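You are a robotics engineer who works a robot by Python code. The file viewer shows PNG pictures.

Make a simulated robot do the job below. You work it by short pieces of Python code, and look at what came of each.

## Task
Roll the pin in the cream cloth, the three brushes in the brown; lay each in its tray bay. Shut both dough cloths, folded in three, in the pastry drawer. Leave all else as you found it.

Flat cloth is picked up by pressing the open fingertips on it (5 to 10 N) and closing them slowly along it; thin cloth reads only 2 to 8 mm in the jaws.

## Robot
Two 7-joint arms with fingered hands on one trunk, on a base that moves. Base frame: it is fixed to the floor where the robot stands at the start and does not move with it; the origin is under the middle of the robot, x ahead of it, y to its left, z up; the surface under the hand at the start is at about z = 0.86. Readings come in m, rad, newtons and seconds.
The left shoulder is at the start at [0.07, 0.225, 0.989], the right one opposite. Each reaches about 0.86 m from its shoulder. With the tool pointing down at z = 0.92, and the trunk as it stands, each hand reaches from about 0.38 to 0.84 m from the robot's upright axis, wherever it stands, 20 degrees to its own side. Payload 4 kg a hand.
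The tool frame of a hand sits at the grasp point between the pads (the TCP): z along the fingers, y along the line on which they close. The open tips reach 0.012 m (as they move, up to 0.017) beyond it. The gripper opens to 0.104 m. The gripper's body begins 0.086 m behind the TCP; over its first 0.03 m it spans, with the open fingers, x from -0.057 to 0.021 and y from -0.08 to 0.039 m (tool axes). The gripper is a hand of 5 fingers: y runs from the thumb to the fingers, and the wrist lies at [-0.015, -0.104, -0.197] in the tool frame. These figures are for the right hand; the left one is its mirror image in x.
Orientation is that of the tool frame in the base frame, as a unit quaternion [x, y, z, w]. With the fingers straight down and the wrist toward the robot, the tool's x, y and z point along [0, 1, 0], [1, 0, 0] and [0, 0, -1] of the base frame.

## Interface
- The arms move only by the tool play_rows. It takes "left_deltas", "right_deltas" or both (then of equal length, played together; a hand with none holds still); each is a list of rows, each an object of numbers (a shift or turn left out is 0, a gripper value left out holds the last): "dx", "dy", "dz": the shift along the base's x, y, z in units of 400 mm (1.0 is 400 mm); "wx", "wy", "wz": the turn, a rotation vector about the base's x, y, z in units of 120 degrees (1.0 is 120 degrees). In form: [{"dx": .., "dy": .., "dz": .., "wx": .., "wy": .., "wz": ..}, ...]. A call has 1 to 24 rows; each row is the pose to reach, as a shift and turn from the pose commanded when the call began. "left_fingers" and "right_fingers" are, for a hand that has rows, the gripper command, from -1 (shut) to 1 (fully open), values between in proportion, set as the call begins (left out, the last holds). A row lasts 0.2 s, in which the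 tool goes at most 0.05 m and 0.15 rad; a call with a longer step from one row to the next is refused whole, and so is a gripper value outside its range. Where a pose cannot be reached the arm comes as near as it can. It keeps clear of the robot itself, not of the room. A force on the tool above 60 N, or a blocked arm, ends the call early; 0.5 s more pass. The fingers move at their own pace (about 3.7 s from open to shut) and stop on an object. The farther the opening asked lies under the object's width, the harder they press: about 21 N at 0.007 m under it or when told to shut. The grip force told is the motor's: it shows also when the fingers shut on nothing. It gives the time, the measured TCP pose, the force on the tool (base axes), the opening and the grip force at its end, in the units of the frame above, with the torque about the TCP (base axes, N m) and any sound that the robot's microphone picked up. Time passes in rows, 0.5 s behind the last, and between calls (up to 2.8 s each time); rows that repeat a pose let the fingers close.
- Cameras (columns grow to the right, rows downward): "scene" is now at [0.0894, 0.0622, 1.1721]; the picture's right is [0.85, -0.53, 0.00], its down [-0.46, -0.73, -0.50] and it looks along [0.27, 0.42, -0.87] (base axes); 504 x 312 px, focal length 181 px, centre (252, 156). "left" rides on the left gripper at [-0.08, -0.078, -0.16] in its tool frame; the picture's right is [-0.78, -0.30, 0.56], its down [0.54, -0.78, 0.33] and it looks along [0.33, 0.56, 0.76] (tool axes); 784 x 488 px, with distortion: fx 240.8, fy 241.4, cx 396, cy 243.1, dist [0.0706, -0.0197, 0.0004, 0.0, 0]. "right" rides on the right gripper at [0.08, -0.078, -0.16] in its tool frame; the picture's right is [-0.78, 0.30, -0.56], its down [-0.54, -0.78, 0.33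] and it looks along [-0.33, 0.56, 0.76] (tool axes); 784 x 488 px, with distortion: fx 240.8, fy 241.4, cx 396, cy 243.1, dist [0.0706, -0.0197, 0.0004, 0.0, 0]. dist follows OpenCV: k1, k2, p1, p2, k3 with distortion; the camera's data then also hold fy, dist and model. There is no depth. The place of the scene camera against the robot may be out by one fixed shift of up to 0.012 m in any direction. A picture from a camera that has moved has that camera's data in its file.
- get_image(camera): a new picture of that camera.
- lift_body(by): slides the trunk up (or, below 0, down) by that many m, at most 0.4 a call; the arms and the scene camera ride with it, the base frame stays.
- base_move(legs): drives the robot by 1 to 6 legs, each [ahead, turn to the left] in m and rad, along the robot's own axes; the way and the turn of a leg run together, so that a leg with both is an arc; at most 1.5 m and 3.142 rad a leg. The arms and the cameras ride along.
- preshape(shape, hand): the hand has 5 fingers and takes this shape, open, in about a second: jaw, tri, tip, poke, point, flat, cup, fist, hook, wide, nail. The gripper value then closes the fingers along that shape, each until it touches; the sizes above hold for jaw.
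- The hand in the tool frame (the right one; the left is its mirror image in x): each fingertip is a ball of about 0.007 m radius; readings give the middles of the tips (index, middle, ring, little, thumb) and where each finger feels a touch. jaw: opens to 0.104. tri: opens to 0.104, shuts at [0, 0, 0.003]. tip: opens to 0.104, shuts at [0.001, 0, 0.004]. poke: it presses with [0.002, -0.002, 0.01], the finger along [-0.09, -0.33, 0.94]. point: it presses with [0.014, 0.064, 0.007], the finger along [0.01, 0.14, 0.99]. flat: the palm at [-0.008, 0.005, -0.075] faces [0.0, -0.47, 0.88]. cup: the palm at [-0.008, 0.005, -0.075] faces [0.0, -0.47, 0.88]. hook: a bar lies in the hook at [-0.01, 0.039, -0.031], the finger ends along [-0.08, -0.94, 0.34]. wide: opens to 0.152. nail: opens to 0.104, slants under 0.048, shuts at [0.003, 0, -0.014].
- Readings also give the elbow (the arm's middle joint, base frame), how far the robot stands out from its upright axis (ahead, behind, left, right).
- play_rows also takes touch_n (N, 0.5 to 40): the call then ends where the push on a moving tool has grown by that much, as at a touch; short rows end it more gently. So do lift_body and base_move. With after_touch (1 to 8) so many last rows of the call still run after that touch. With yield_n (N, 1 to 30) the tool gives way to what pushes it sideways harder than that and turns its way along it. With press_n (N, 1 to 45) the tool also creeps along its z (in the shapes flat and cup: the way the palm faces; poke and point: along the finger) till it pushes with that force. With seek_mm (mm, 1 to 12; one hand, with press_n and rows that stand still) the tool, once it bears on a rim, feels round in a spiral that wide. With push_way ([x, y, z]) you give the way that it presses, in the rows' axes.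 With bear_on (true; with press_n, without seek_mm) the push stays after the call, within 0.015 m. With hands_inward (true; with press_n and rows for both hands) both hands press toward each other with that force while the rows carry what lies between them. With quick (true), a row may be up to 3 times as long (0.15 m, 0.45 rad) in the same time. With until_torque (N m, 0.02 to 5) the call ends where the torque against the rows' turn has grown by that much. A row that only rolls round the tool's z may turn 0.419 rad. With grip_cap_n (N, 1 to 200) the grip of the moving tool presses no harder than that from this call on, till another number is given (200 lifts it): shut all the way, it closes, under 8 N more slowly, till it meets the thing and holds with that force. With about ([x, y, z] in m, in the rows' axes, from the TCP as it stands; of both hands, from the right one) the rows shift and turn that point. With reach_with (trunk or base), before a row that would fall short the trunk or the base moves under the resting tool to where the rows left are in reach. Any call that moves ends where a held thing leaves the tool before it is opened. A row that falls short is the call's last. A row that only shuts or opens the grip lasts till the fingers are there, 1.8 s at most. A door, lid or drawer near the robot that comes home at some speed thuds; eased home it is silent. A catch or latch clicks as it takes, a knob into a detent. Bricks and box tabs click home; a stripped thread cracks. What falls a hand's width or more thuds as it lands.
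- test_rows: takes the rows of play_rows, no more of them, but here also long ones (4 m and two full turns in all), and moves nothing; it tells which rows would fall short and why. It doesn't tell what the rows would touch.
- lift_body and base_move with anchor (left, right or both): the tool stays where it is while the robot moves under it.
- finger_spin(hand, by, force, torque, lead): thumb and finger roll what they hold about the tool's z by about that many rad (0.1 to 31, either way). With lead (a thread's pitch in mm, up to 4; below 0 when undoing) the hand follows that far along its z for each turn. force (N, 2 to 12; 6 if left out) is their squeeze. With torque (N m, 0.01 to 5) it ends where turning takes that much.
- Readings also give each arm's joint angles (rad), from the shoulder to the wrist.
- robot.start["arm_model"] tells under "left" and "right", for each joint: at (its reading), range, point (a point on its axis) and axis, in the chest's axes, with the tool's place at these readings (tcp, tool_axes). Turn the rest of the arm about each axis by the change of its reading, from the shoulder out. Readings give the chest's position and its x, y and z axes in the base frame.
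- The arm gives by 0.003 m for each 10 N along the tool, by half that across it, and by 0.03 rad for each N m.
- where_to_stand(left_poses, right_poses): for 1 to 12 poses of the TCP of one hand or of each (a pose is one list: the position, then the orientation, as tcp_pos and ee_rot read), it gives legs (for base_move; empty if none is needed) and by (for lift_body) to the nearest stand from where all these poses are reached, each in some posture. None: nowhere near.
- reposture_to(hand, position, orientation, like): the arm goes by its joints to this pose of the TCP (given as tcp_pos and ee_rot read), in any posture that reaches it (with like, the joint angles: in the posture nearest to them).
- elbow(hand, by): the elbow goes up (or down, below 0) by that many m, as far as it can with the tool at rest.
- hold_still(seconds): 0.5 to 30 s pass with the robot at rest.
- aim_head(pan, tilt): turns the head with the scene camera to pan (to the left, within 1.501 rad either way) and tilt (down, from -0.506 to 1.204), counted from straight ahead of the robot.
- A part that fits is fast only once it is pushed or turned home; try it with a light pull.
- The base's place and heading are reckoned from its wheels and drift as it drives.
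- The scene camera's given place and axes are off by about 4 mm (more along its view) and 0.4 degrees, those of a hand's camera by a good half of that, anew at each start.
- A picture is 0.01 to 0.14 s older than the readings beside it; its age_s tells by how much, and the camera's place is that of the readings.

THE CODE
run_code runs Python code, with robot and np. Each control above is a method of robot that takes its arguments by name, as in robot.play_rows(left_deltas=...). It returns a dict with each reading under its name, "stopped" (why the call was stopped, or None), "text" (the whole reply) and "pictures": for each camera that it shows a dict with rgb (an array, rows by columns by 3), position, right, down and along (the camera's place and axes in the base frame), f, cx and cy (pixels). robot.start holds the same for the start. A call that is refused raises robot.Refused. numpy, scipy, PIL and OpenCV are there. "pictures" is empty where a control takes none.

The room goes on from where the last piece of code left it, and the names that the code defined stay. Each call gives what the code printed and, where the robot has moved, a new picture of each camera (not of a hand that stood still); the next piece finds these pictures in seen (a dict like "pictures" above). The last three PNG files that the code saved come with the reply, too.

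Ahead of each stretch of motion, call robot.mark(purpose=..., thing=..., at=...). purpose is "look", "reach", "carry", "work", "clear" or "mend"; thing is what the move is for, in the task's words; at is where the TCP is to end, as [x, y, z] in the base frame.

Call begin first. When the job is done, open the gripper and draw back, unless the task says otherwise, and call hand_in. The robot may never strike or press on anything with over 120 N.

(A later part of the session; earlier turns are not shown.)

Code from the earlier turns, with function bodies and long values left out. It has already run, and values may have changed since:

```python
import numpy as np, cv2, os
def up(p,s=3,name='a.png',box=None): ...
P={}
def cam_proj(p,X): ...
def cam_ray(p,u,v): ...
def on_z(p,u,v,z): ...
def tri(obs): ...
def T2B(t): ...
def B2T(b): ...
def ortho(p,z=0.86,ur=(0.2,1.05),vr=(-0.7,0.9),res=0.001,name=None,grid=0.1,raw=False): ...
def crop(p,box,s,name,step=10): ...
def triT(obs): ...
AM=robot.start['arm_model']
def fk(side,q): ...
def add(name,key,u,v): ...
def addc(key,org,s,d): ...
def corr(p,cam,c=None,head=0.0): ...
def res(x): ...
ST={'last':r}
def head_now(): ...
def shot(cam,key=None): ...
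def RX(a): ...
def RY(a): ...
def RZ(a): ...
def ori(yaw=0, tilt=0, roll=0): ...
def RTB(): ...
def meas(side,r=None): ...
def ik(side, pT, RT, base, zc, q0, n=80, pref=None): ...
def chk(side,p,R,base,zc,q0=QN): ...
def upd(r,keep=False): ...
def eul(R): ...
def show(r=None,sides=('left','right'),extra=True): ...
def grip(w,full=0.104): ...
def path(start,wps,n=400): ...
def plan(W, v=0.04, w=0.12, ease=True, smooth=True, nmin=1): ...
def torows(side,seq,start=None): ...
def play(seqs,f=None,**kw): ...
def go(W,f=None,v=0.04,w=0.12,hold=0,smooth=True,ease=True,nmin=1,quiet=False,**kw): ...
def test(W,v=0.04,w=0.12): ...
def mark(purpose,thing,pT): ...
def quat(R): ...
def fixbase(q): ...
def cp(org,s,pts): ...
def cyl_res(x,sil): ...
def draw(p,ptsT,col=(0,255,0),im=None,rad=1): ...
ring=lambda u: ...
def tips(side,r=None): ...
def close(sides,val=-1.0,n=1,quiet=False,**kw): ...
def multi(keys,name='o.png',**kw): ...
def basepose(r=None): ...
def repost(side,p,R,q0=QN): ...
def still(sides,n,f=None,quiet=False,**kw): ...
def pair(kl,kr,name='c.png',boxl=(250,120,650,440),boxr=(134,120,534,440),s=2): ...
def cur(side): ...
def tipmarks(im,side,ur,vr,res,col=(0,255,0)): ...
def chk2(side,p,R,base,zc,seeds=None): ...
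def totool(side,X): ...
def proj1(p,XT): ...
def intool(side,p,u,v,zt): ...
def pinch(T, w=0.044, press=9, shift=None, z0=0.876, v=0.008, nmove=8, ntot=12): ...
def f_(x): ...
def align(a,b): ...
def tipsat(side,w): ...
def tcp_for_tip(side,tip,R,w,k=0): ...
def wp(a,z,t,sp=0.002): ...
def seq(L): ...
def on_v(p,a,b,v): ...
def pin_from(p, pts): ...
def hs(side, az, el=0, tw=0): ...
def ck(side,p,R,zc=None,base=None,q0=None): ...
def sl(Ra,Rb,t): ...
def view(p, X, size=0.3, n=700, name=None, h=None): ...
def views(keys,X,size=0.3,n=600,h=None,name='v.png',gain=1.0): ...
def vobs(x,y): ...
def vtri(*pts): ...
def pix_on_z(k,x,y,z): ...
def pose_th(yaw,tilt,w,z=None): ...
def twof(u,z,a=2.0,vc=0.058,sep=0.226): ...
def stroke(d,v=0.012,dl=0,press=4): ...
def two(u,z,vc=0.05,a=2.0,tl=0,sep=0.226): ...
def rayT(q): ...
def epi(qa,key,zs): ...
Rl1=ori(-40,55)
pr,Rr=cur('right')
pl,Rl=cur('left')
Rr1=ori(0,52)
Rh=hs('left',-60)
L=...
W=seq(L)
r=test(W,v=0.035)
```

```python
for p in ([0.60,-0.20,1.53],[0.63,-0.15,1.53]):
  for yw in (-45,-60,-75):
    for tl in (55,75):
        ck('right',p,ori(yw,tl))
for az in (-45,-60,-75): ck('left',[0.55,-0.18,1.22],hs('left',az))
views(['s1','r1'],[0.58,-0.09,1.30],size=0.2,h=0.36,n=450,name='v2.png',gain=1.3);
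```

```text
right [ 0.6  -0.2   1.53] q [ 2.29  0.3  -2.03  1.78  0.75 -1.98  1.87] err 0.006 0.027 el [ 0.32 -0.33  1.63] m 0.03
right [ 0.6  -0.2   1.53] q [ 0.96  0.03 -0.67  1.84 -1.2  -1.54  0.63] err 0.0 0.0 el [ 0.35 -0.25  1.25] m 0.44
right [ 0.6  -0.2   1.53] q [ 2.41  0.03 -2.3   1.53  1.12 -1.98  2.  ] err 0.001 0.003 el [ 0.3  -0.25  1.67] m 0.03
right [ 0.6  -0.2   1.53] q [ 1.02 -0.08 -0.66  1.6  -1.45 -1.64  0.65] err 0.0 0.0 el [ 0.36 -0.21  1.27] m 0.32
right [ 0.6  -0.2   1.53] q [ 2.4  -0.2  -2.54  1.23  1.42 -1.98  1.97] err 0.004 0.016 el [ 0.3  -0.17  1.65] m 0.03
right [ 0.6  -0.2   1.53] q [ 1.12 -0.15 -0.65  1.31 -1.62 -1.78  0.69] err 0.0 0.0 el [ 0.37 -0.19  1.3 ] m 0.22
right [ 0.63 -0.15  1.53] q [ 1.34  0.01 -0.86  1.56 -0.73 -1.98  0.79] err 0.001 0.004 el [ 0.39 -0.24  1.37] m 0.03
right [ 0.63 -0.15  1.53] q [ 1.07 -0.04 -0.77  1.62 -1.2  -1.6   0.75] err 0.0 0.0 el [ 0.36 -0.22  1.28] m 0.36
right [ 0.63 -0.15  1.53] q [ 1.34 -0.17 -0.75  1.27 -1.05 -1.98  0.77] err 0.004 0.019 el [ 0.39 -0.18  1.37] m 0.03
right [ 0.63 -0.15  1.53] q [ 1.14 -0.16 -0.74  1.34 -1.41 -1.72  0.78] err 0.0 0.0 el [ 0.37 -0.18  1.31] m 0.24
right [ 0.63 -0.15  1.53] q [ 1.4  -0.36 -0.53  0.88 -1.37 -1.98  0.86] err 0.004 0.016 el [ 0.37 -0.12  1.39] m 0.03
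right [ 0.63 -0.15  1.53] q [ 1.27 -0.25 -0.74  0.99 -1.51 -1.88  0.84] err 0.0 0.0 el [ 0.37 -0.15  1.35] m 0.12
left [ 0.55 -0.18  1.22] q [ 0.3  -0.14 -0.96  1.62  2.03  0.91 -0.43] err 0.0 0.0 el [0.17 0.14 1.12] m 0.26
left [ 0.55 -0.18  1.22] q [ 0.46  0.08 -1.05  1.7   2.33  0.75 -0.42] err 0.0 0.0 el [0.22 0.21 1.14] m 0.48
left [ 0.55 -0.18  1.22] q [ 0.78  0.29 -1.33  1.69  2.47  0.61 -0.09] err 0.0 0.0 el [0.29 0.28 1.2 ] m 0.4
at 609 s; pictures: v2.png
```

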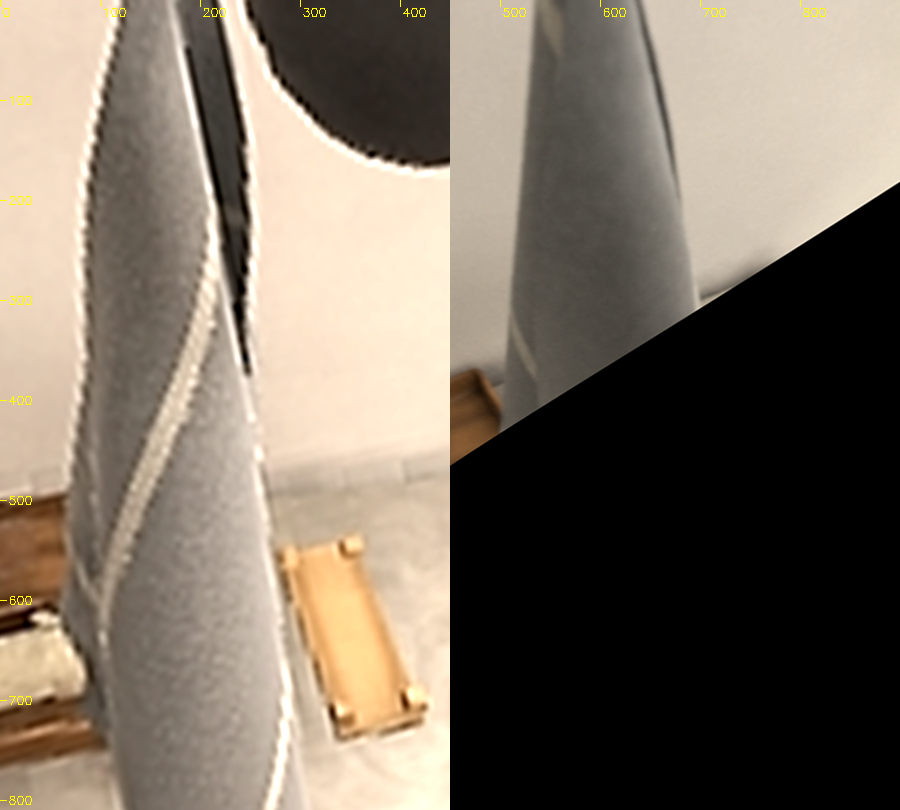

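```python
show(sides=('right',))
Rh=hs('left',-62)
W={'right':[([0.59,-0.12,1.53],ori(-20,70)),([0.61,-0.17,1.53],ori(-68,77))],'left':[([0.495,0.05,1.2],Rh),([0.49,-0.02,1.21],Rh)]}
r=test(W)
if 'every row is in reach' in r['text']:
    go(W,v=0.03,w=0.11,hold=4)
    upd(robot.aim_head(pan=-0.1,tilt=0.7))
    for c in ('scene','left','right'): shot(c,c[0]+'1')
    views(['s1','l1','r1'],[0.60,-0.17,1.25],size=0.3,h=0.46,n=450,name='v2.png',gain=1.3);
```

```text
t 608.5 stopped None base [-0.004 -0.03 ] 0.014 zc 1.4282
  right [ 0.5794 -0.0702  1.5307] ytr [-0.  52.   0.3] F [ 0. -2.  0.] w 0.0 g 21.1 el [ 0.36 -0.39  1.49] q [ 1.76  0.49 -1.28  2.07  0.33 -1.65  1.33]
   > left_mean force: [3.24, -3.02, 0.25]
   > right_mean force: [0.73, -1.9, -0.04]
   > left joints allow a turn about the tool's z of: [3.316, -0.349]
TEST 12 every row is in reach
left fingertips at the last pose, as now bent (base frame): [[0.491, 0.157, 1.216], [0.492, 0.157, 1.199], [0.489, 0.16, 1.183], [0.482, 0.17, 1.168], [0.453, 0.117, 1.21]]
right fingertips at the last pose, as now bent (base frame): [[0.642, 0.039, 1.532], [0.627, 0.027, 1.531], [0.612, 0.018, 1.53], [0.593, 0.019, 1.535], [0.632, 0.035, 1.531]]
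t 615.2 stopped None base [-0.004 -0.03 ] 0.014 zc 1.4287
  right [ 0.6105 -0.1696  1.5297] ytr [-67.4  77.1  -0.6] F [ 1.6 -3.9 -1.8] w 0.0 g 20.7 el [ 0.39 -0.23  1.35] q [ 1.31  0.01 -1.04  1.35 -1.2  -2.01  0.78]
  left [ 0.4909 -0.0201  1.2094] ytr [ 28.   -0.  -90.2] F [ 0.4 -3.8 -1.7] w 0.0402 g 0.2 el [0.11 0.34 1.13] q [ 0.12  0.48 -0.77  2.11  2.46  0.53 -0.52]
   > left_mean force: [1.79, -3.5, -1.54]
   > right_mean force: [2.75, -3.15, -1.55]
   > left joints allow a turn about the tool's z of: [0.349, -0.349]
   > right joints allow a turn about the tool's z of: [0.698, -2.094]
at 617 s; pictures: scene, right, left, v2.png
```

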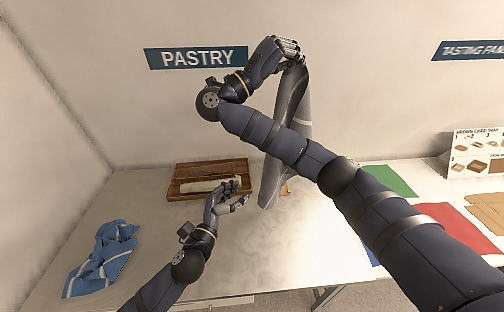

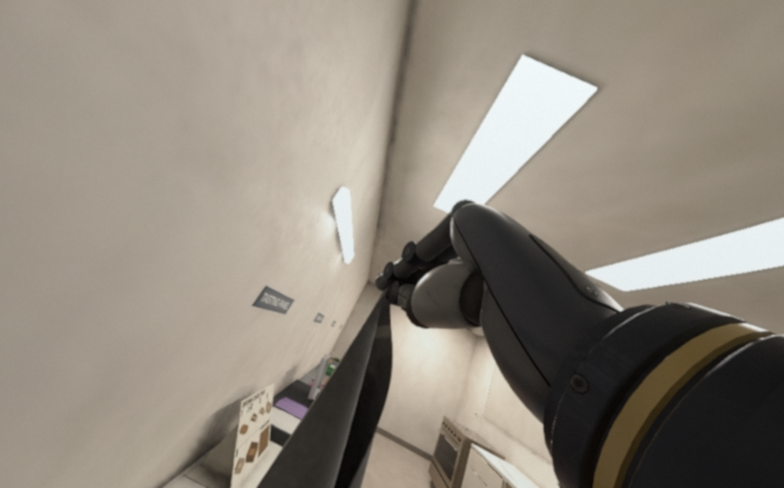

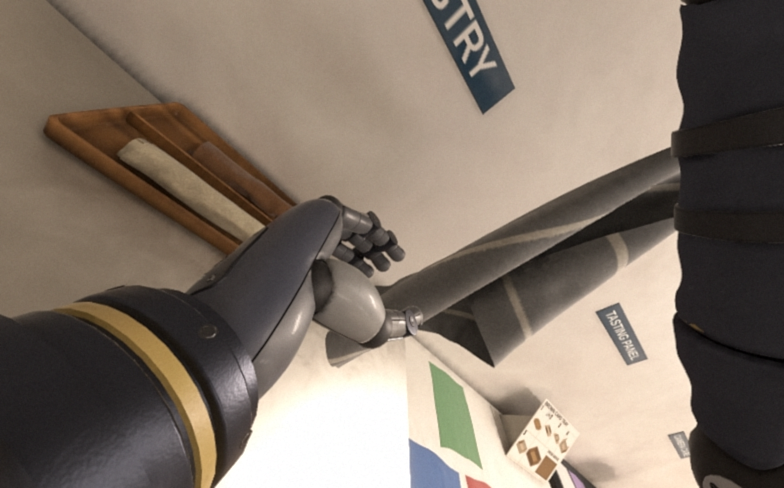

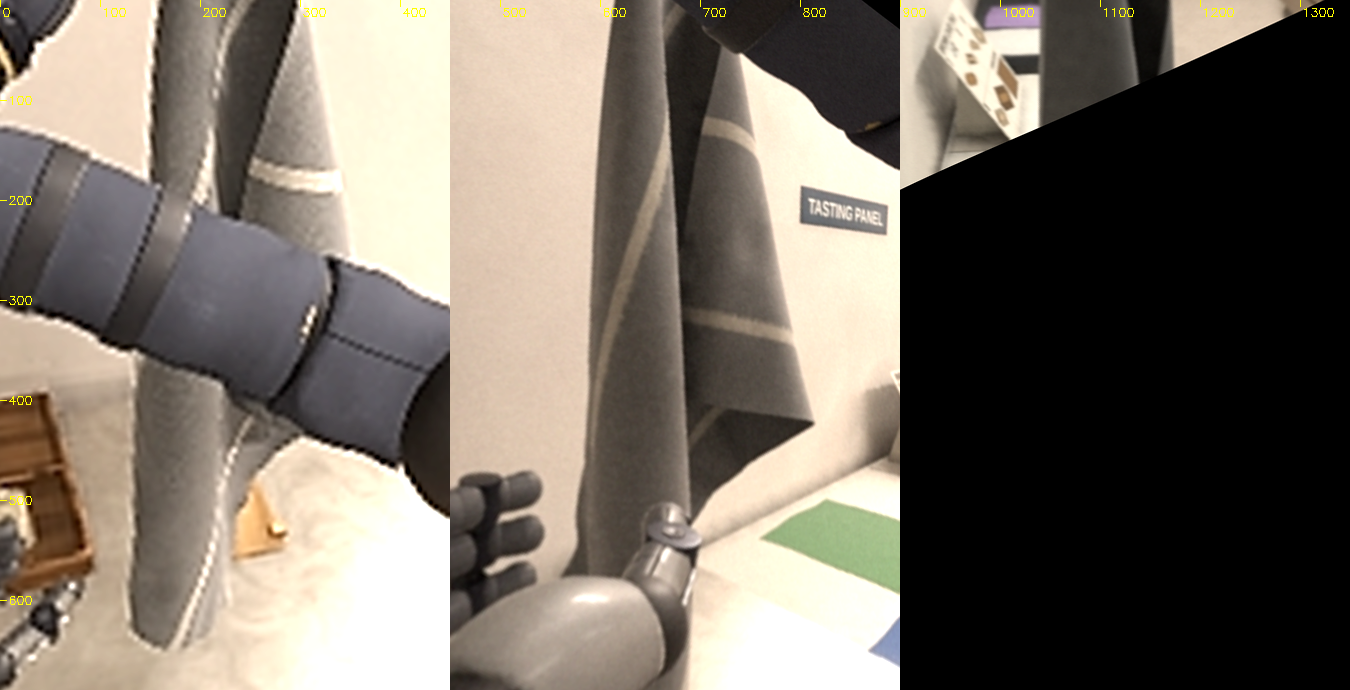

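```python
print('flap s2 edge',vtri((253,168),(703,125)))
print('flap s2 fold',vtri((340,182),(755,142)))
print('lobe stripe',vtri((208,165),(664,155)))
for q in ((685,315),(690,405),(812,423),(750,412)):
    o,d=rayT(q); print(q,[(o+d*(u_-o[0])/d[0]).round(3).tolist() for u_ in (0.54,0.56,0.58,0.60)])
print(o)
views(['l1'],[0.58,-0.18,1.22],size=0.2,h=0.2,n=800,name='v.png',gain=1.8);
```

```text
flap s2 edge (array([ 0.5833, -0.1804,  1.389 ]), array([0.5, 1.2]))
flap s2 fold (array([ 0.5715, -0.2251,  1.3821]), array([2.1, 5.1]))
lobe stripe (array([ 0.6109, -0.1665,  1.3758]), array([1.3, 3.2]))
(685, 315) [[0.54, -0.118, 1.274], [0.56, -0.139, 1.273], [0.58, -0.159, 1.271], [0.6, -0.18, 1.269]]
(690, 405) [[0.54, -0.122, 1.226], [0.56, -0.143, 1.22], [0.58, -0.164, 1.213], [0.6, -0.185, 1.206]]
(812, 423) [[0.54, -0.246, 1.194], [0.56, -0.28, 1.184], [0.58, -0.313, 1.174], [0.6, -0.347, 1.164]]
(750, 412) [[0.54, -0.175, 1.214], [0.56, -0.201, 1.206], [0.58, -0.227, 1.198], [0.6, -0.254, 1.19]]
[0.3444 0.0829 1.2913]
at 617 s; pictures: v.png
```

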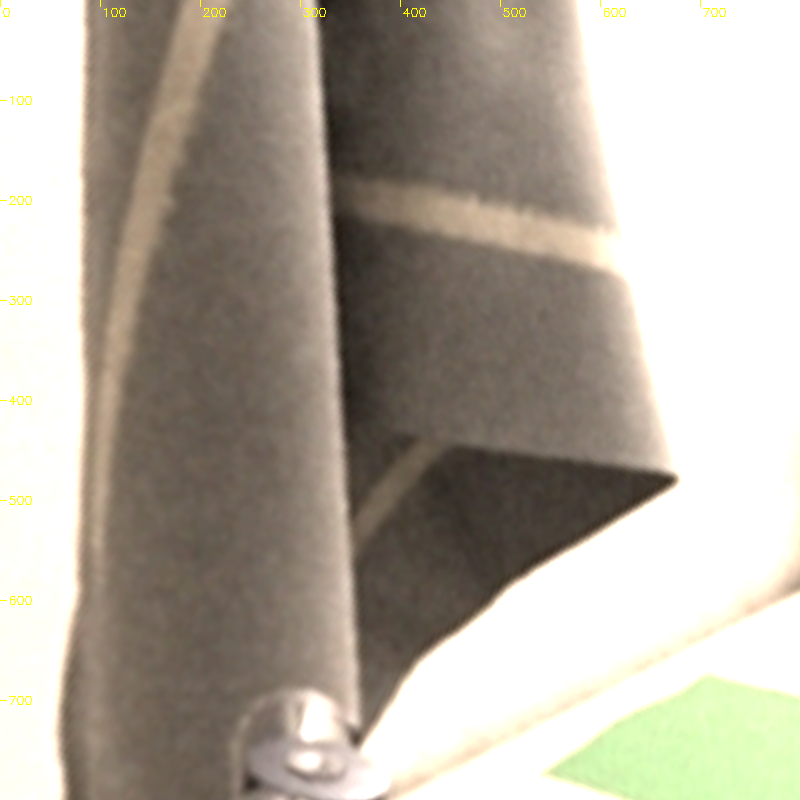

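```python
print(AM['left']['range'])
for yw,tl in ((-38,120),(-38,110),(-45,130)):
    R=ori(yw,tl)
    for q0 in (None,[0.3,0.2,-0.6,1.5,0.0,-1.0,0.5],[0.3,0.2,-0.6,1.5,-1.0,-1.0,0.5],[0.3,0.2,-0.6,1.5,1.5,1.0,-1.5]):
        ck('left',[0.565,-0.195,1.225],R,q0=q0)
R=ori(-38,120)
test({'left':[([0.50,-0.145,1.18],R),([0.565,-0.195,1.225],R)]});
```

```text
[[-1.15192, 2.96706], [-0.40143, 2.56563], [-2.56563, 2.56563], [0.03491, 2.51327], [-2.86234, 2.86234], [-2.00713, 2.00713], [-3.00197, 3.00197]]
left [ 0.565 -0.195  1.225] q [ 0.83 -0.37 -0.9   0.06  0.46  1.85  0.04] err 0.069 0.096 el [0.3  0.06 1.23] m 0.03
left [ 0.565 -0.195  1.225] q [ 0.72 -0.37 -0.57  0.21  0.09  1.7   0.01] err 0.047 0.081 el [0.28 0.07 1.21] m 0.03
left [ 0.565 -0.195  1.225] q [ 0.83 -0.36 -1.69  0.3  -1.93 -1.76  2.97] err 0.01 0.048 el [0.29 0.07 1.22] m 0.03
left [ 0.565 -0.195  1.225] q [ 0.74 -0.37 -1.01  0.24  0.53  1.71 -0.04] err 0.019 0.039 el [0.28 0.06 1.21] m 0.03
left [ 0.565 -0.195  1.225] q [ 0.61 -0.2  -1.03  0.74  0.53  1.31 -0.16] err 0.0 0.0 el [0.25 0.12 1.17] m 0.2
left [ 0.565 -0.195  1.225] q [ 0.54 -0.25 -0.81  0.74  0.28  1.28 -0.07] err 0.0 0.0 el [0.24 0.1  1.16] m 0.15
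left [ 0.565 -0.195  1.225] q [ 0.84 -0.14 -1.64  0.74 -1.94 -1.51  2.81] err 0.0 0.0 el [0.3  0.13 1.21] m 0.19
left [ 0.565 -0.195  1.225] q [ 0.62 -0.19 -1.08  0.74  0.59  1.32 -0.18] err 0.0 0.0 el [0.26 0.12 1.17] m 0.21
left [ 0.565 -0.195  1.225] q [ 0.71 -0.27 -1.    0.36  0.43  1.78  0.04] err 0.053 0.119 el [0.28 0.09 1.2 ] m 0.13
left [ 0.565 -0.195  1.225] q [ 0.64 -0.36 -0.3   0.36 -0.21  1.76  0.17] err 0.063 0.126 el [0.26 0.08 1.19] m 0.04
left [ 0.565 -0.195  1.225] q [ 0.83 -0.25 -1.63  0.39 -2.05 -1.86  2.89] err 0.051 0.255 el [0.3  0.1  1.21] m 0.11
left [ 0.565 -0.195  1.225] q [ 0.74 -0.26 -1.19  0.36  0.63  1.8   0.01] err 0.052 0.117 el [0.28 0.1  1.2 ] m 0.14
TEST 19 left hand would fall short: row 18, 19 (row 18: the arm would meet the robot's body; short by 0.035 m and 0.0 rad; the last pose is in reach with the trunk moved by -0.1 m; with reach_with the robot looks for a place from which the rows are in reach)
left fingertips at the last pose, as now bent (base frame): [[0.586, -0.004, 1.251], [0.591, 0.012, 1.251], [0.593, 0.028, 1.25], [0.587, 0.046, 1.245], [0.613, -0.007, 1.203]]
at 619 s; pictures: scene
```

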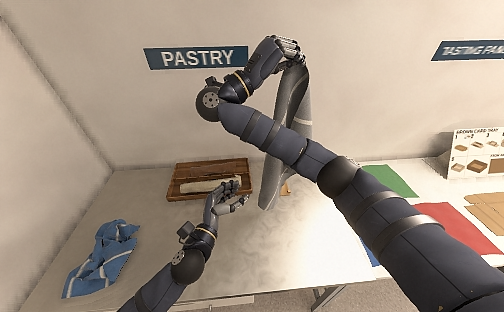

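```python
def ckq(side,p,R,q0=None,zc=None):
    b=chk2(side,np.array(p,float),R,basepose(),zc or ST['last']['chest position'][2],seeds=[np.array(q0 if q0 is not None else ST['last'][side+'_joint angles'])]); return b
res=[]
for du in (-0.08,-0.04,0):
  for dv in (0,0.04,0.08):
    for dz in (0.06,0.12,0.18):
        a=ckq('right',np.array([0.61,-0.17,1.53])+[du,dv,dz],ori(-68,82))
        b=ckq('left',np.array([0.565,-0.195,1.225])+[du,dv,dz],ori(-42,118),q0=[0.6,-0.1,-0.9,0.9,0.5,1.2,0])
        res.append((round(min(a[5],b[5]),2),du,dv,dz,round(a[2],3),round(b[2],3),round(a[5],2),round(b[5],2),a[4].round(2).tolist(),b[4].round(2).tolist()))
for x in sorted(res,reverse=True)[:10]: print(x)
```

```text
(np.float64(0.25), 0, 0, 0.12, np.float64(0.0), np.float64(0.0), np.float64(0.25), np.float64(0.26), [0.39, -0.19, 1.38], [0.28, 0.14, 1.19])
(np.float64(0.25), -0.04, 0, 0.06, np.float64(0.0), np.float64(0.0), np.float64(0.25), np.float64(0.26), [0.37, -0.19, 1.31], [0.25, 0.13, 1.16])
(np.float64(0.24), 0, 0, 0.18, np.float64(0.0), np.float64(0.0), np.float64(0.24), np.float64(0.3), [0.39, -0.18, 1.43], [0.3, 0.15, 1.2])
(np.float64(0.24), -0.04, 0, 0.12, np.float64(0.0), np.float64(0.0), np.float64(0.24), np.float64(0.31), [0.38, -0.18, 1.36], [0.26, 0.15, 1.17])
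(np.float64(0.24), -0.08, 0, 0.06, np.float64(0.0), np.float64(0.0), np.float64(0.24), np.float64(0.31), [0.36, -0.18, 1.29], [0.22, 0.15, 1.14])
(np.float64(0.23), -0.04, 0, 0.18, np.float64(0.0), np.float64(0.0), np.float64(0.23), np.float64(0.33), [0.39, -0.18, 1.41], [0.28, 0.16, 1.18])
(np.float64(0.23), -0.08, 0, 0.12, np.float64(0.0), np.float64(0.0), np.float64(0.23), np.float64(0.34), [0.38, -0.18, 1.34], [0.24, 0.16, 1.15])
(np.float64(0.22), -0.08, 0, 0.18, np.float64(0.0), np.float64(0.0), np.float64(0.22), np.float64(0.35), [0.39, -0.18, 1.4], [0.25, 0.17, 1.16])
(np.float64(0.19), 0, 0, 0.06, np.float64(0.0), np.float64(0.0), np.float64(0.26), np.float64(0.19), [0.38, -0.19, 1.33], [0.27, 0.11, 1.19])
(np.float64(0.18), 0, 0.04, 0.06, np.float64(0.0), np.float64(0.0), np.float64(0.18), np.float64(0.3), [0.38, -0.16, 1.35], [0.26, 0.15, 1.17])
at 619 s; pictures: none, as the robot has not moved
```

```python
Rb=ori(-42,118); pl,Rl=cur('left')
W={'right':[([0.59,-0.17,1.60],ori(-68,79)),([0.57,-0.17,1.65],ori(-68,80))],'left':[([0.46,-0.06,1.23],sl(Rl,Rb,0.55)),([0.465,-0.145,1.285],Rb)]}
r=test(W)
if 'every row is in reach' in r['text']:
    mark('reach','grey dough cloth',[0.53,-0.195,1.345])
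    go(W,v=0.03,w=0.11,hold=4,f={'left':grip(0.045)})
    for c in ('scene','left','right'): shot(c,c[0]+'2')
    views(['s2','l2'],[0.54,-0.19,1.35],size=0.25,h=0.3,n=600,name='v2.png',gain=1.4);
```

```text
TEST 16 every row is in reach
left fingertips at the last pose, as now bent (base frame): [[0.475, 0.011, 1.311], [0.482, 0.027, 1.311], [0.485, 0.043, 1.31], [0.48, 0.061, 1.306], [0.501, 0.007, 1.262]]
right fingertips at the last pose, as now bent (base frame): [[0.603, 0.026, 1.653], [0.589, 0.013, 1.652], [0.573, 0.005, 1.65], [0.554, 0.006, 1.654], [0.594, 0.021, 1.651]]
t 623.8 stopped None base [-0.004 -0.03 ] 0.014 zc 1.4287
  right [ 0.5701 -0.1701  1.6503] ytr [-68.   79.8  -0. ] F [ 2.2 -4.  -1. ] w 0.0 g 20.8 el [ 0.4  -0.22  1.4 ] q [ 1.44 -0.04 -0.89  1.42 -1.27 -1.88  0.52]
  left [ 0.464  -0.1451  1.2856] ytr [ 138.    62.1 -179.9] F [ 3.1 -5.1  0.1] w 0.0441 g 0.0 el [0.19 0.2  1.12] q [ 0.36  0.03 -0.99  1.38  0.42  1.16 -0.23]
   > left_mean force: [4.15, -3.63, 0.48]
   > right_mean force: [3.43, -3.06, -1.03]
   > left joints allow a turn about the tool's z of: [5.061, -1.047]
   > right joints allow a turn about the tool's z of: [0.873, -1.92]
at 624 s; pictures: scene, right, left, v2.png
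```

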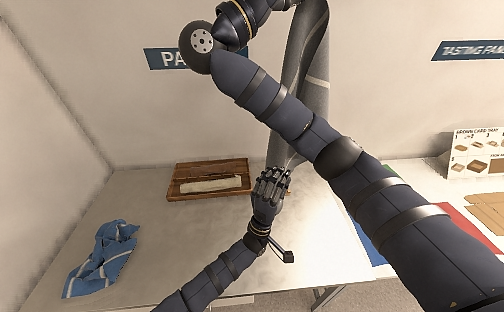

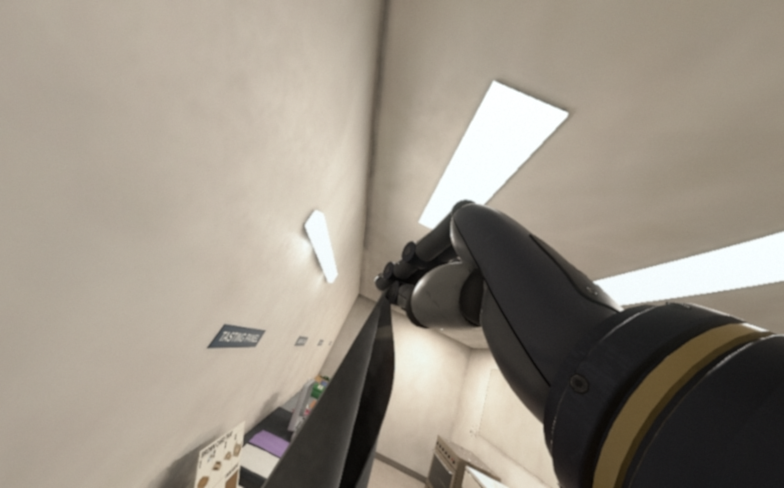

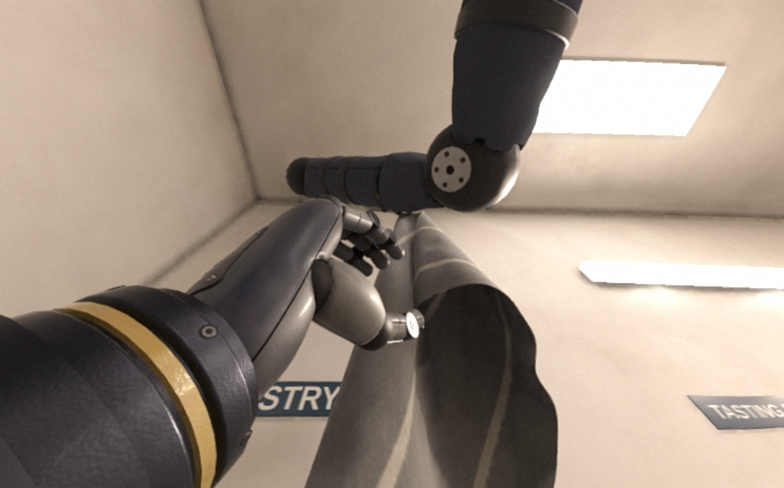

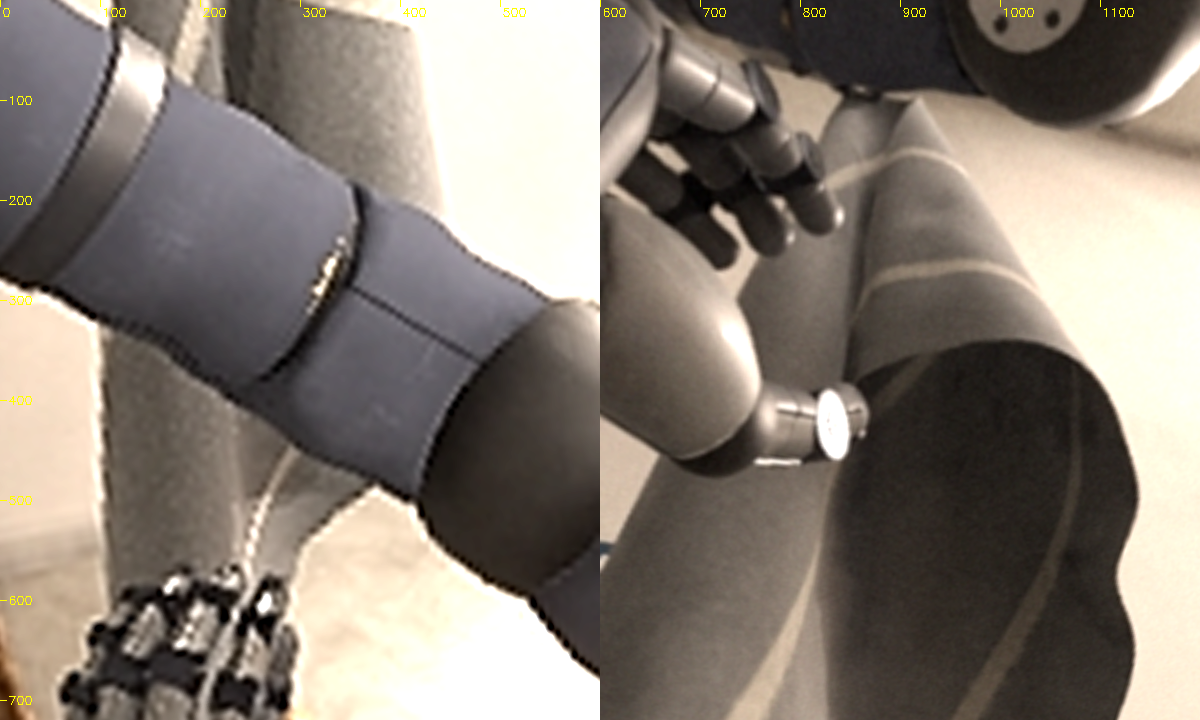

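```python
import copy
pp=copy.copy(P['l1']); pp['position']=np.array(P['l1']['position'])+T2B(np.array([-0.04,0,0.12]))-T2B(np.zeros(3)); P['l1s']=pp
views(['l1s','l2'],[0.54,-0.19,1.34],size=0.16,h=0.16,n=700,name='v2.png',gain=1.8);
```

```text
at 624 s; pictures: v2.png
```

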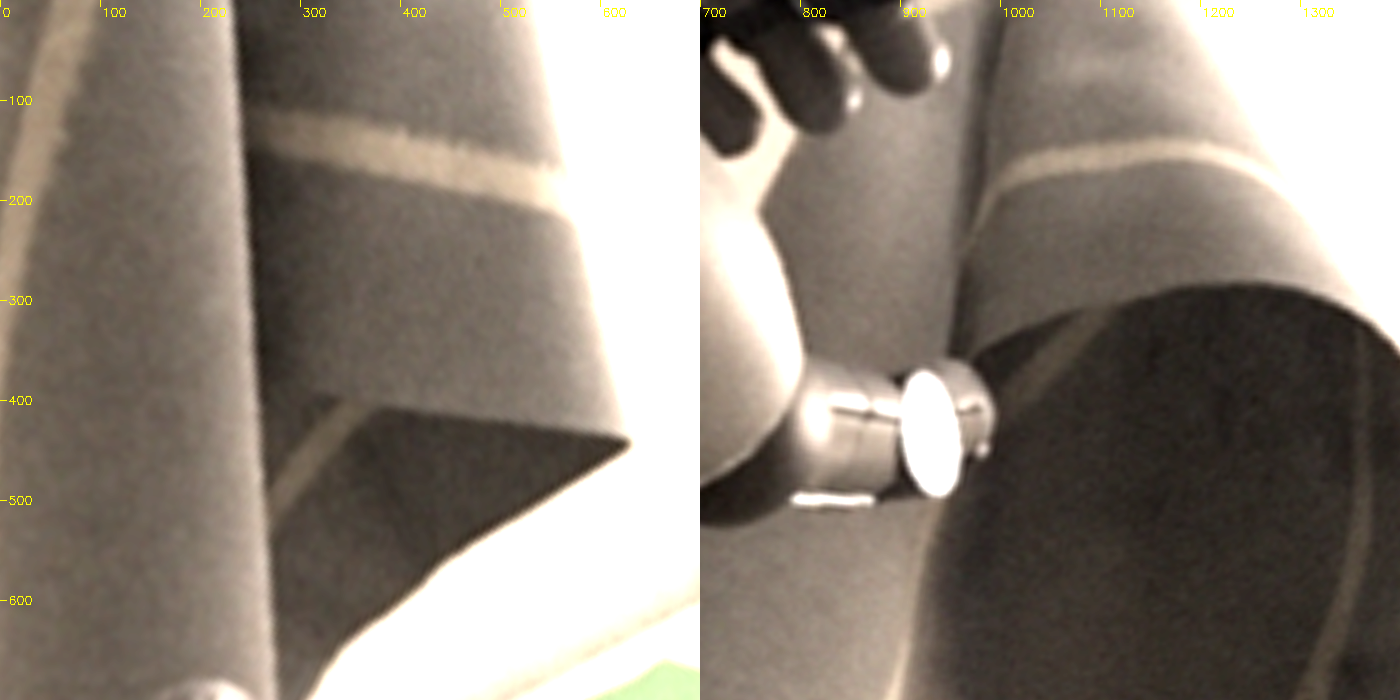

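```python
def curve3(ptsB,polyA,keyA):
    # points in view B matched to the polyline in view A by their epipolar lines
    polyA=np.array(polyA,float); out=[]
    for q in ptsB:
        best=None
        for t in np.linspace(0,len(polyA)-1,200):
            i=min(int(t),len(polyA)-2); a=polyA[i]+(polyA[i+1]-polyA[i])*(t-i)
            X,e=vtri(tuple(np.round(a).astype(int)),q)
            if best is None or e.sum()<best[0]: best=(e.sum(),X,a)
        print(q,best[1],round(best[0],1),best[2].round())
curve3([(975,355),(1020,335),(1100,308),(1200,287),(1300,292),(1380,330)],[(200,385),(260,392),(380,405),(500,422),(625,440)],'l1s')
curve3([(968,250),(985,212),(1005,178),(1060,162),(1170,148)],[(150,112),(250,130),(400,158),(560,190)],'l1s')
```

```text
(975, 355) [ 0.5376 -0.1725  1.3322] 0.1 [306. 397.]
(1020, 335) [ 0.5279 -0.1803  1.331 ] 0.2 [362. 403.]
(1100, 308) [ 0.5129 -0.194   1.3281] 0.0 [454. 415.]
(1200, 287) [ 0.4986 -0.2106  1.3242] 0.0 [550. 429.]
(1300, 292) [ 0.491  -0.2283  1.3197] 0.2 [620. 439.]
(1380, 330) [ 0.4967 -0.2451  1.3161] 5.3 [625. 440.]
(968, 250) [ 0.5604 -0.1728  1.3907] 0.0 [230. 126.]
(985, 212) [ 0.5449 -0.1742  1.3889] 0.0 [285. 137.]
(1005, 178) [ 0.5317 -0.1764  1.3875] 0.2 [337. 146.]
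(1060, 162) [ 0.5209 -0.1878  1.3843] 0.0 [410. 160.]
(1170, 148) [ 0.5064 -0.2106  1.3787] 0.0 [526. 183.]
at 624 s; pictures: none, as the robot has not moved
```

```python
upd(robot.preshape(shape='tip',hand='left'))
print(np.array(ST['last']['left_fingertips']).round(3).tolist())
Rb=ori(-46,118)
go({'left':[([0.505,-0.158,1.305],Rb)]},f={'left':grip(0.04)},v=0.006,hold=3)
print(np.array(ST['last']['left_fingertips']).round(3).tolist()); print(tips('left').round(3).tolist())
for c in ('scene','left'): shot(c,c[0]+'3')
views(['l2','l3'],[0.53,-0.19,1.34],size=0.16,h=0.16,n=700,name='v2.png',gain=1.8);
```

```text
[[-0.001, 0.058, 0.002], [0.008, -0.003, -0.043], [0.025, -0.007, -0.051], [0.036, -0.008, -0.057], [-0.0, -0.058, 0.002]]
t 628.4 stopped None base [-0.004 -0.03 ] 0.014 zc 1.4287
  left [ 0.5054 -0.1578  1.3049] ytr [ 134.1   61.9 -179.8] F [ 2.9 -3.2 -0.2] w 0.0394 g 0.1 el [0.23 0.18 1.14] q [ 0.49 -0.02 -0.98  1.25  0.44  1.16 -0.11]
   > left_mean force: [3.74, -2.17, -0.18]
   > right_mean force: [3.29, -2.97, -1.06]
   > left joints allow a turn about the tool's z of: [5.411, -0.698]
[[-0.0, 0.027, 0.004], [0.009, -0.003, -0.047], [0.026, -0.007, -0.057], [0.036, -0.007, -0.062], [-0.0, -0.028, 0.003]]
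[[0.499, -0.152, 1.33], [0.484, -0.123, 1.28], [0.491, -0.106, 1.272], [0.495, -0.096, 1.269], [0.516, -0.17, 1.281]]
at 628 s; pictures: scene, left, v2.png
```

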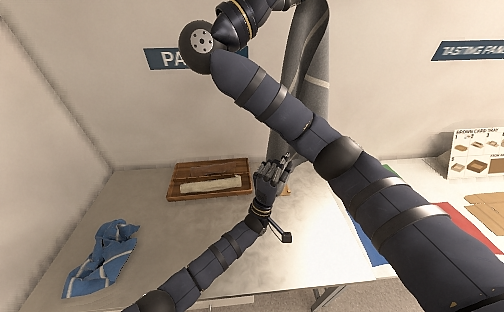

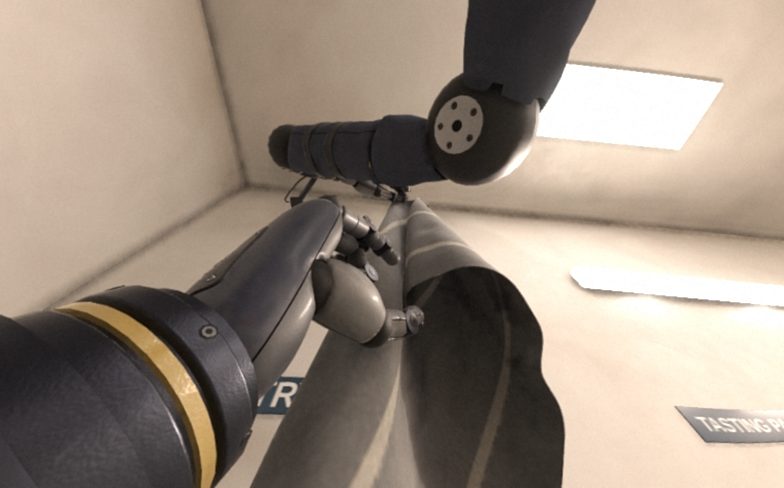

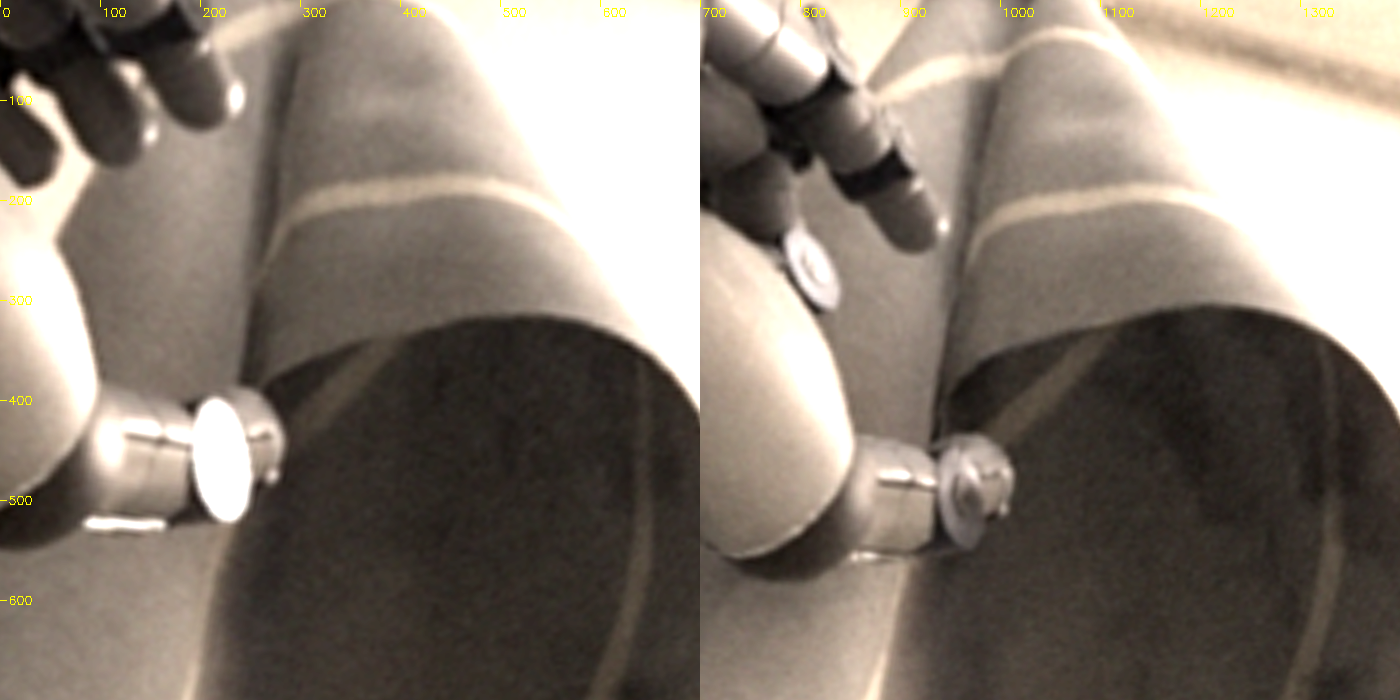

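```python
Rb=ori(-48,122); G=np.array([0.5335,-0.1765,1.345])
go({'left':[(G+[-0.012,0.012,-0.016],Rb),(G+[0.002,-0.002,-0.008],Rb),(G,Rb)]},v=0.01,hold=1,quiet=True)
shot('left','l2'); print(tips('left').round(3).tolist())
close(('left',),n=2)
for c in ('scene','left'): shot(c,c[0]+'3')
views(['l2','l3'],[0.53,-0.19,1.34],size=0.14,h=0.14,n=700,name='v2.png',gain=1.8);
```

```text
[[0.526, -0.169, 1.37], [0.515, -0.142, 1.317], [0.523, -0.126, 1.309], [0.528, -0.116, 1.306], [0.545, -0.19, 1.322]]
t 633.2 stopped None base [-0.004 -0.03 ] 0.014 zc 1.4281
  left [ 0.5334 -0.1766  1.3449] ytr [131.8  58.  179.7] F [ 0.2 -5.7  1.5] w 0.0 g 21.5 el [0.29 0.17 1.19] q [ 0.72 -0.06 -1.13  1.1   0.66  1.26 -0.14]
   > left_mean force: [2.07, -5.25, 1.59]
   > right_mean force: [2.88, -2.47, -0.74]
   > left joints allow a turn about the tool's z of: [5.585, -1.047]
at 634 s; pictures: scene, left, v2.png
```

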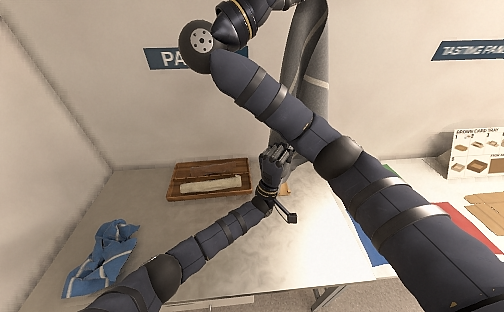

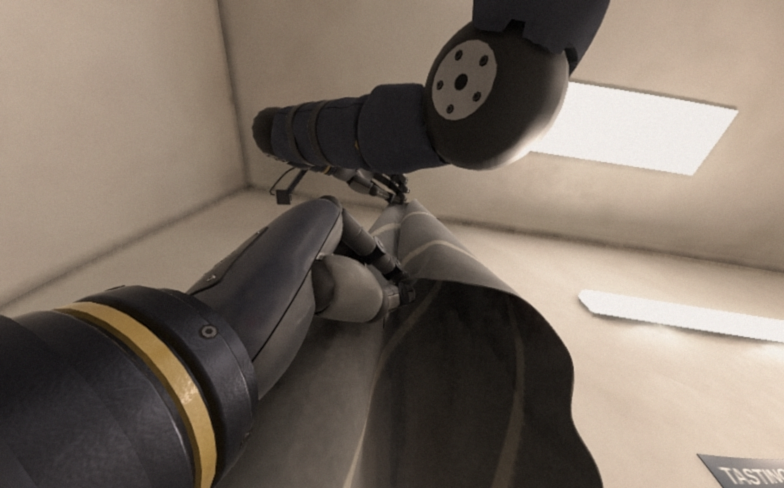

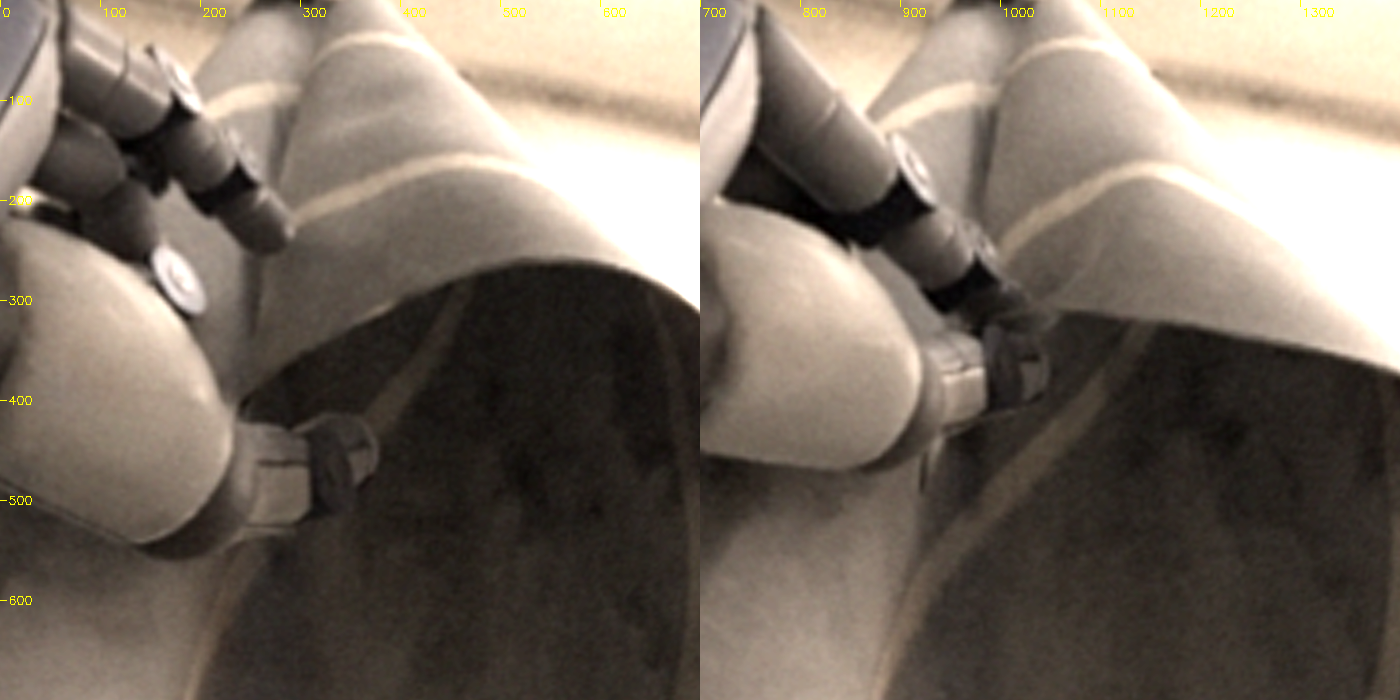

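```python
pr,Rr=cur('right'); pl,Rl=cur('left'); Rr1=ori(10,55); Rl1=ori(-65,55)
L=[{'right':([0.57,-0.165,1.61],sl(Rr,Rr1,0.3)),'left':([0.495,-0.135,1.325],sl(Rl,Rl1,0.15))},
   {'right':([0.56,-0.155,1.55],sl(Rr,Rr1,0.7)),'left':([0.48,-0.02,1.32],sl(Rl,Rl1,0.45))},
   {'right':([0.55,-0.13,1.49],Rr1),'left':([0.51,0.105,1.36],sl(Rl,Rl1,0.8))},
   {'right':([0.54,-0.10,1.43],Rr1),'left':([0.54,0.192,1.43],Rl1)}]
for x in L: print(np.linalg.norm(np.array(x['left'][0])-x['right'][0]).round(3))
W=seq(L); r=test(W,v=0.03)
if 'every row is in reach' in r['text']:
    mark('work','grey dough cloth',[0.54,0.192,1.43])
    go(W,v=0.03,hold=3)
    upd(robot.aim_head(pan=0.1,tilt=0.7))
    for c in ('scene','left','right'): shot(c,c[0]+'1')
    views(['s1','l1','r1'],[0.54,0.05,1.22],size=0.5,h=0.58,n=500,name='v2.png',gain=1.2);
```

```text
0.296
0.278
0.272
0.292
TEST 18 every row is in reach
left fingertips at the last pose, as now bent (base frame): [[0.451, 0.351, 1.432], [0.421, 0.398, 1.461], [0.427, 0.413, 1.462], [0.432, 0.425, 1.466], [0.447, 0.358, 1.421]]
right fingertips at the last pose, as now bent (base frame): [[0.544, 0.09, 1.43], [0.552, 0.073, 1.429], [0.557, 0.056, 1.43], [0.555, 0.039, 1.439], [0.545, 0.079, 1.43]]
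t 638.1 stopped None base [-0.004 -0.03 ] 0.014 zc 1.4288
  right [ 0.5397 -0.0999  1.4305] ytr [ 9.5 55.2  0.3] F [-0.3  0.2 -0.8] w 0.0 g 21.2 el [ 0.29 -0.32  1.2 ] q [ 0.71  0.24 -0.54  2.39 -0.14 -1.42  0.54]
  left [0.5399 0.1925 1.4295] ytr [-64.9  55.    0.1] F [ 1.7 -2.9 -0.8] w 0.0 g 20.9 el [0.17 0.51 1.44] q [ 1.63  1.29 -1.55  1.74 -0.    0.69  1.64]
   > left_mean force: [2.46, -2.32, -0.85]
   > right_mean force: [-0.24, 0.03, -0.85]
   > left joints allow a turn about the tool's z of: [5.236, -0.524]
   > right joints allow a turn about the tool's z of: [0.873, -5.411]
at 640 s; pictures: scene, right, left, v2.png
```

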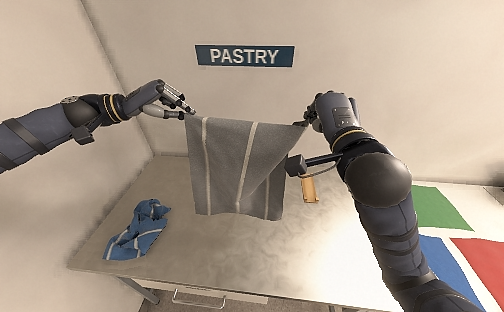

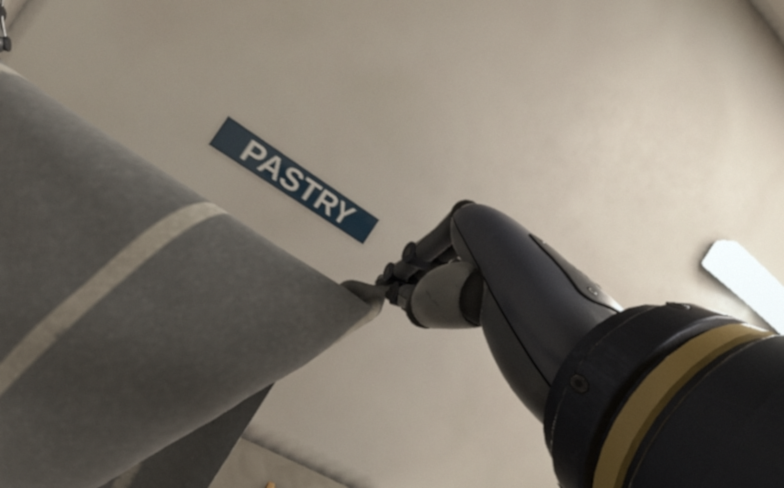

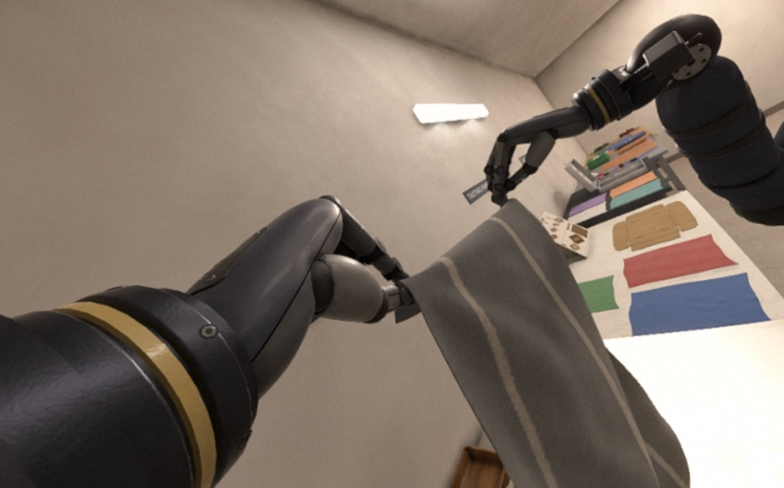

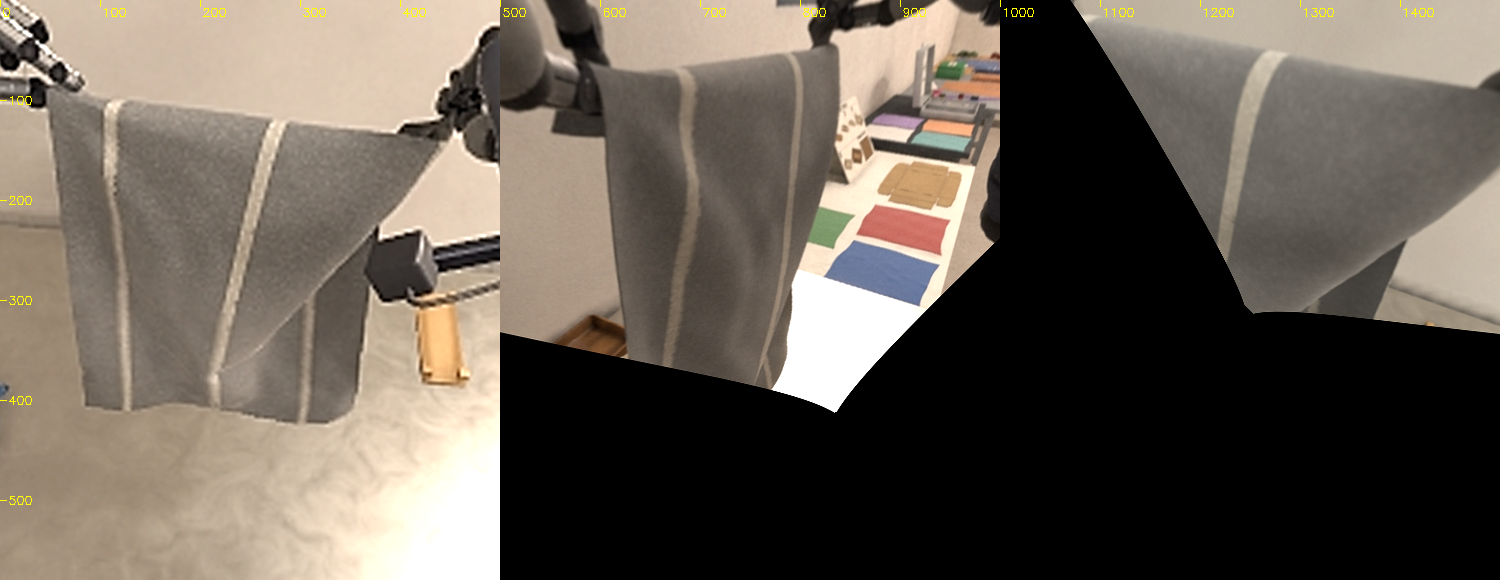

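```python
go({'right':[([0.54,-0.107,1.43],ori(25,85))],'left':[([0.54,0.197,1.43],ori(-65,55))]},v=0.004,w=0.1,hold=3)
for c in ('scene','left','right'): shot(c,c[0]+'2')
views(['s2','l2','r2'],[0.54,-0.02,1.33],size=0.35,h=0.4,n=500,name='v2.png',gain=1.2);
```

```text
t 643.1 stopped None base [-0.004 -0.03 ] 0.014 zc 1.4286
  right [ 0.5407 -0.1074  1.4289] ytr [25.7 85.1 -0.7] F [-0.3  1.  -1.5] w 0.0 g 20.9 el [ 0.18 -0.36  1.14] q [ 0.3   0.36 -0.36  2.27 -0.33 -0.32  0.76]
  left [0.54   0.1966 1.4303] ytr [-65.4  55.1   0.1] F [ 0.4 -2.8 -1.9] w 0.0 g 20.9 el [0.17 0.51 1.44] q [ 1.63  1.29 -1.55  1.72  0.    0.72  1.64]
   > left_mean force: [1.38, -2.6, -1.99]
   > right_mean force: [-0.62, 1.11, -1.28]
   > left joints allow a turn about the tool's z of: [5.236, -0.524]
   > right joints allow a turn about the tool's z of: [0.524, -2.443]
at 644 s; pictures: scene, right, left, v2.png
```

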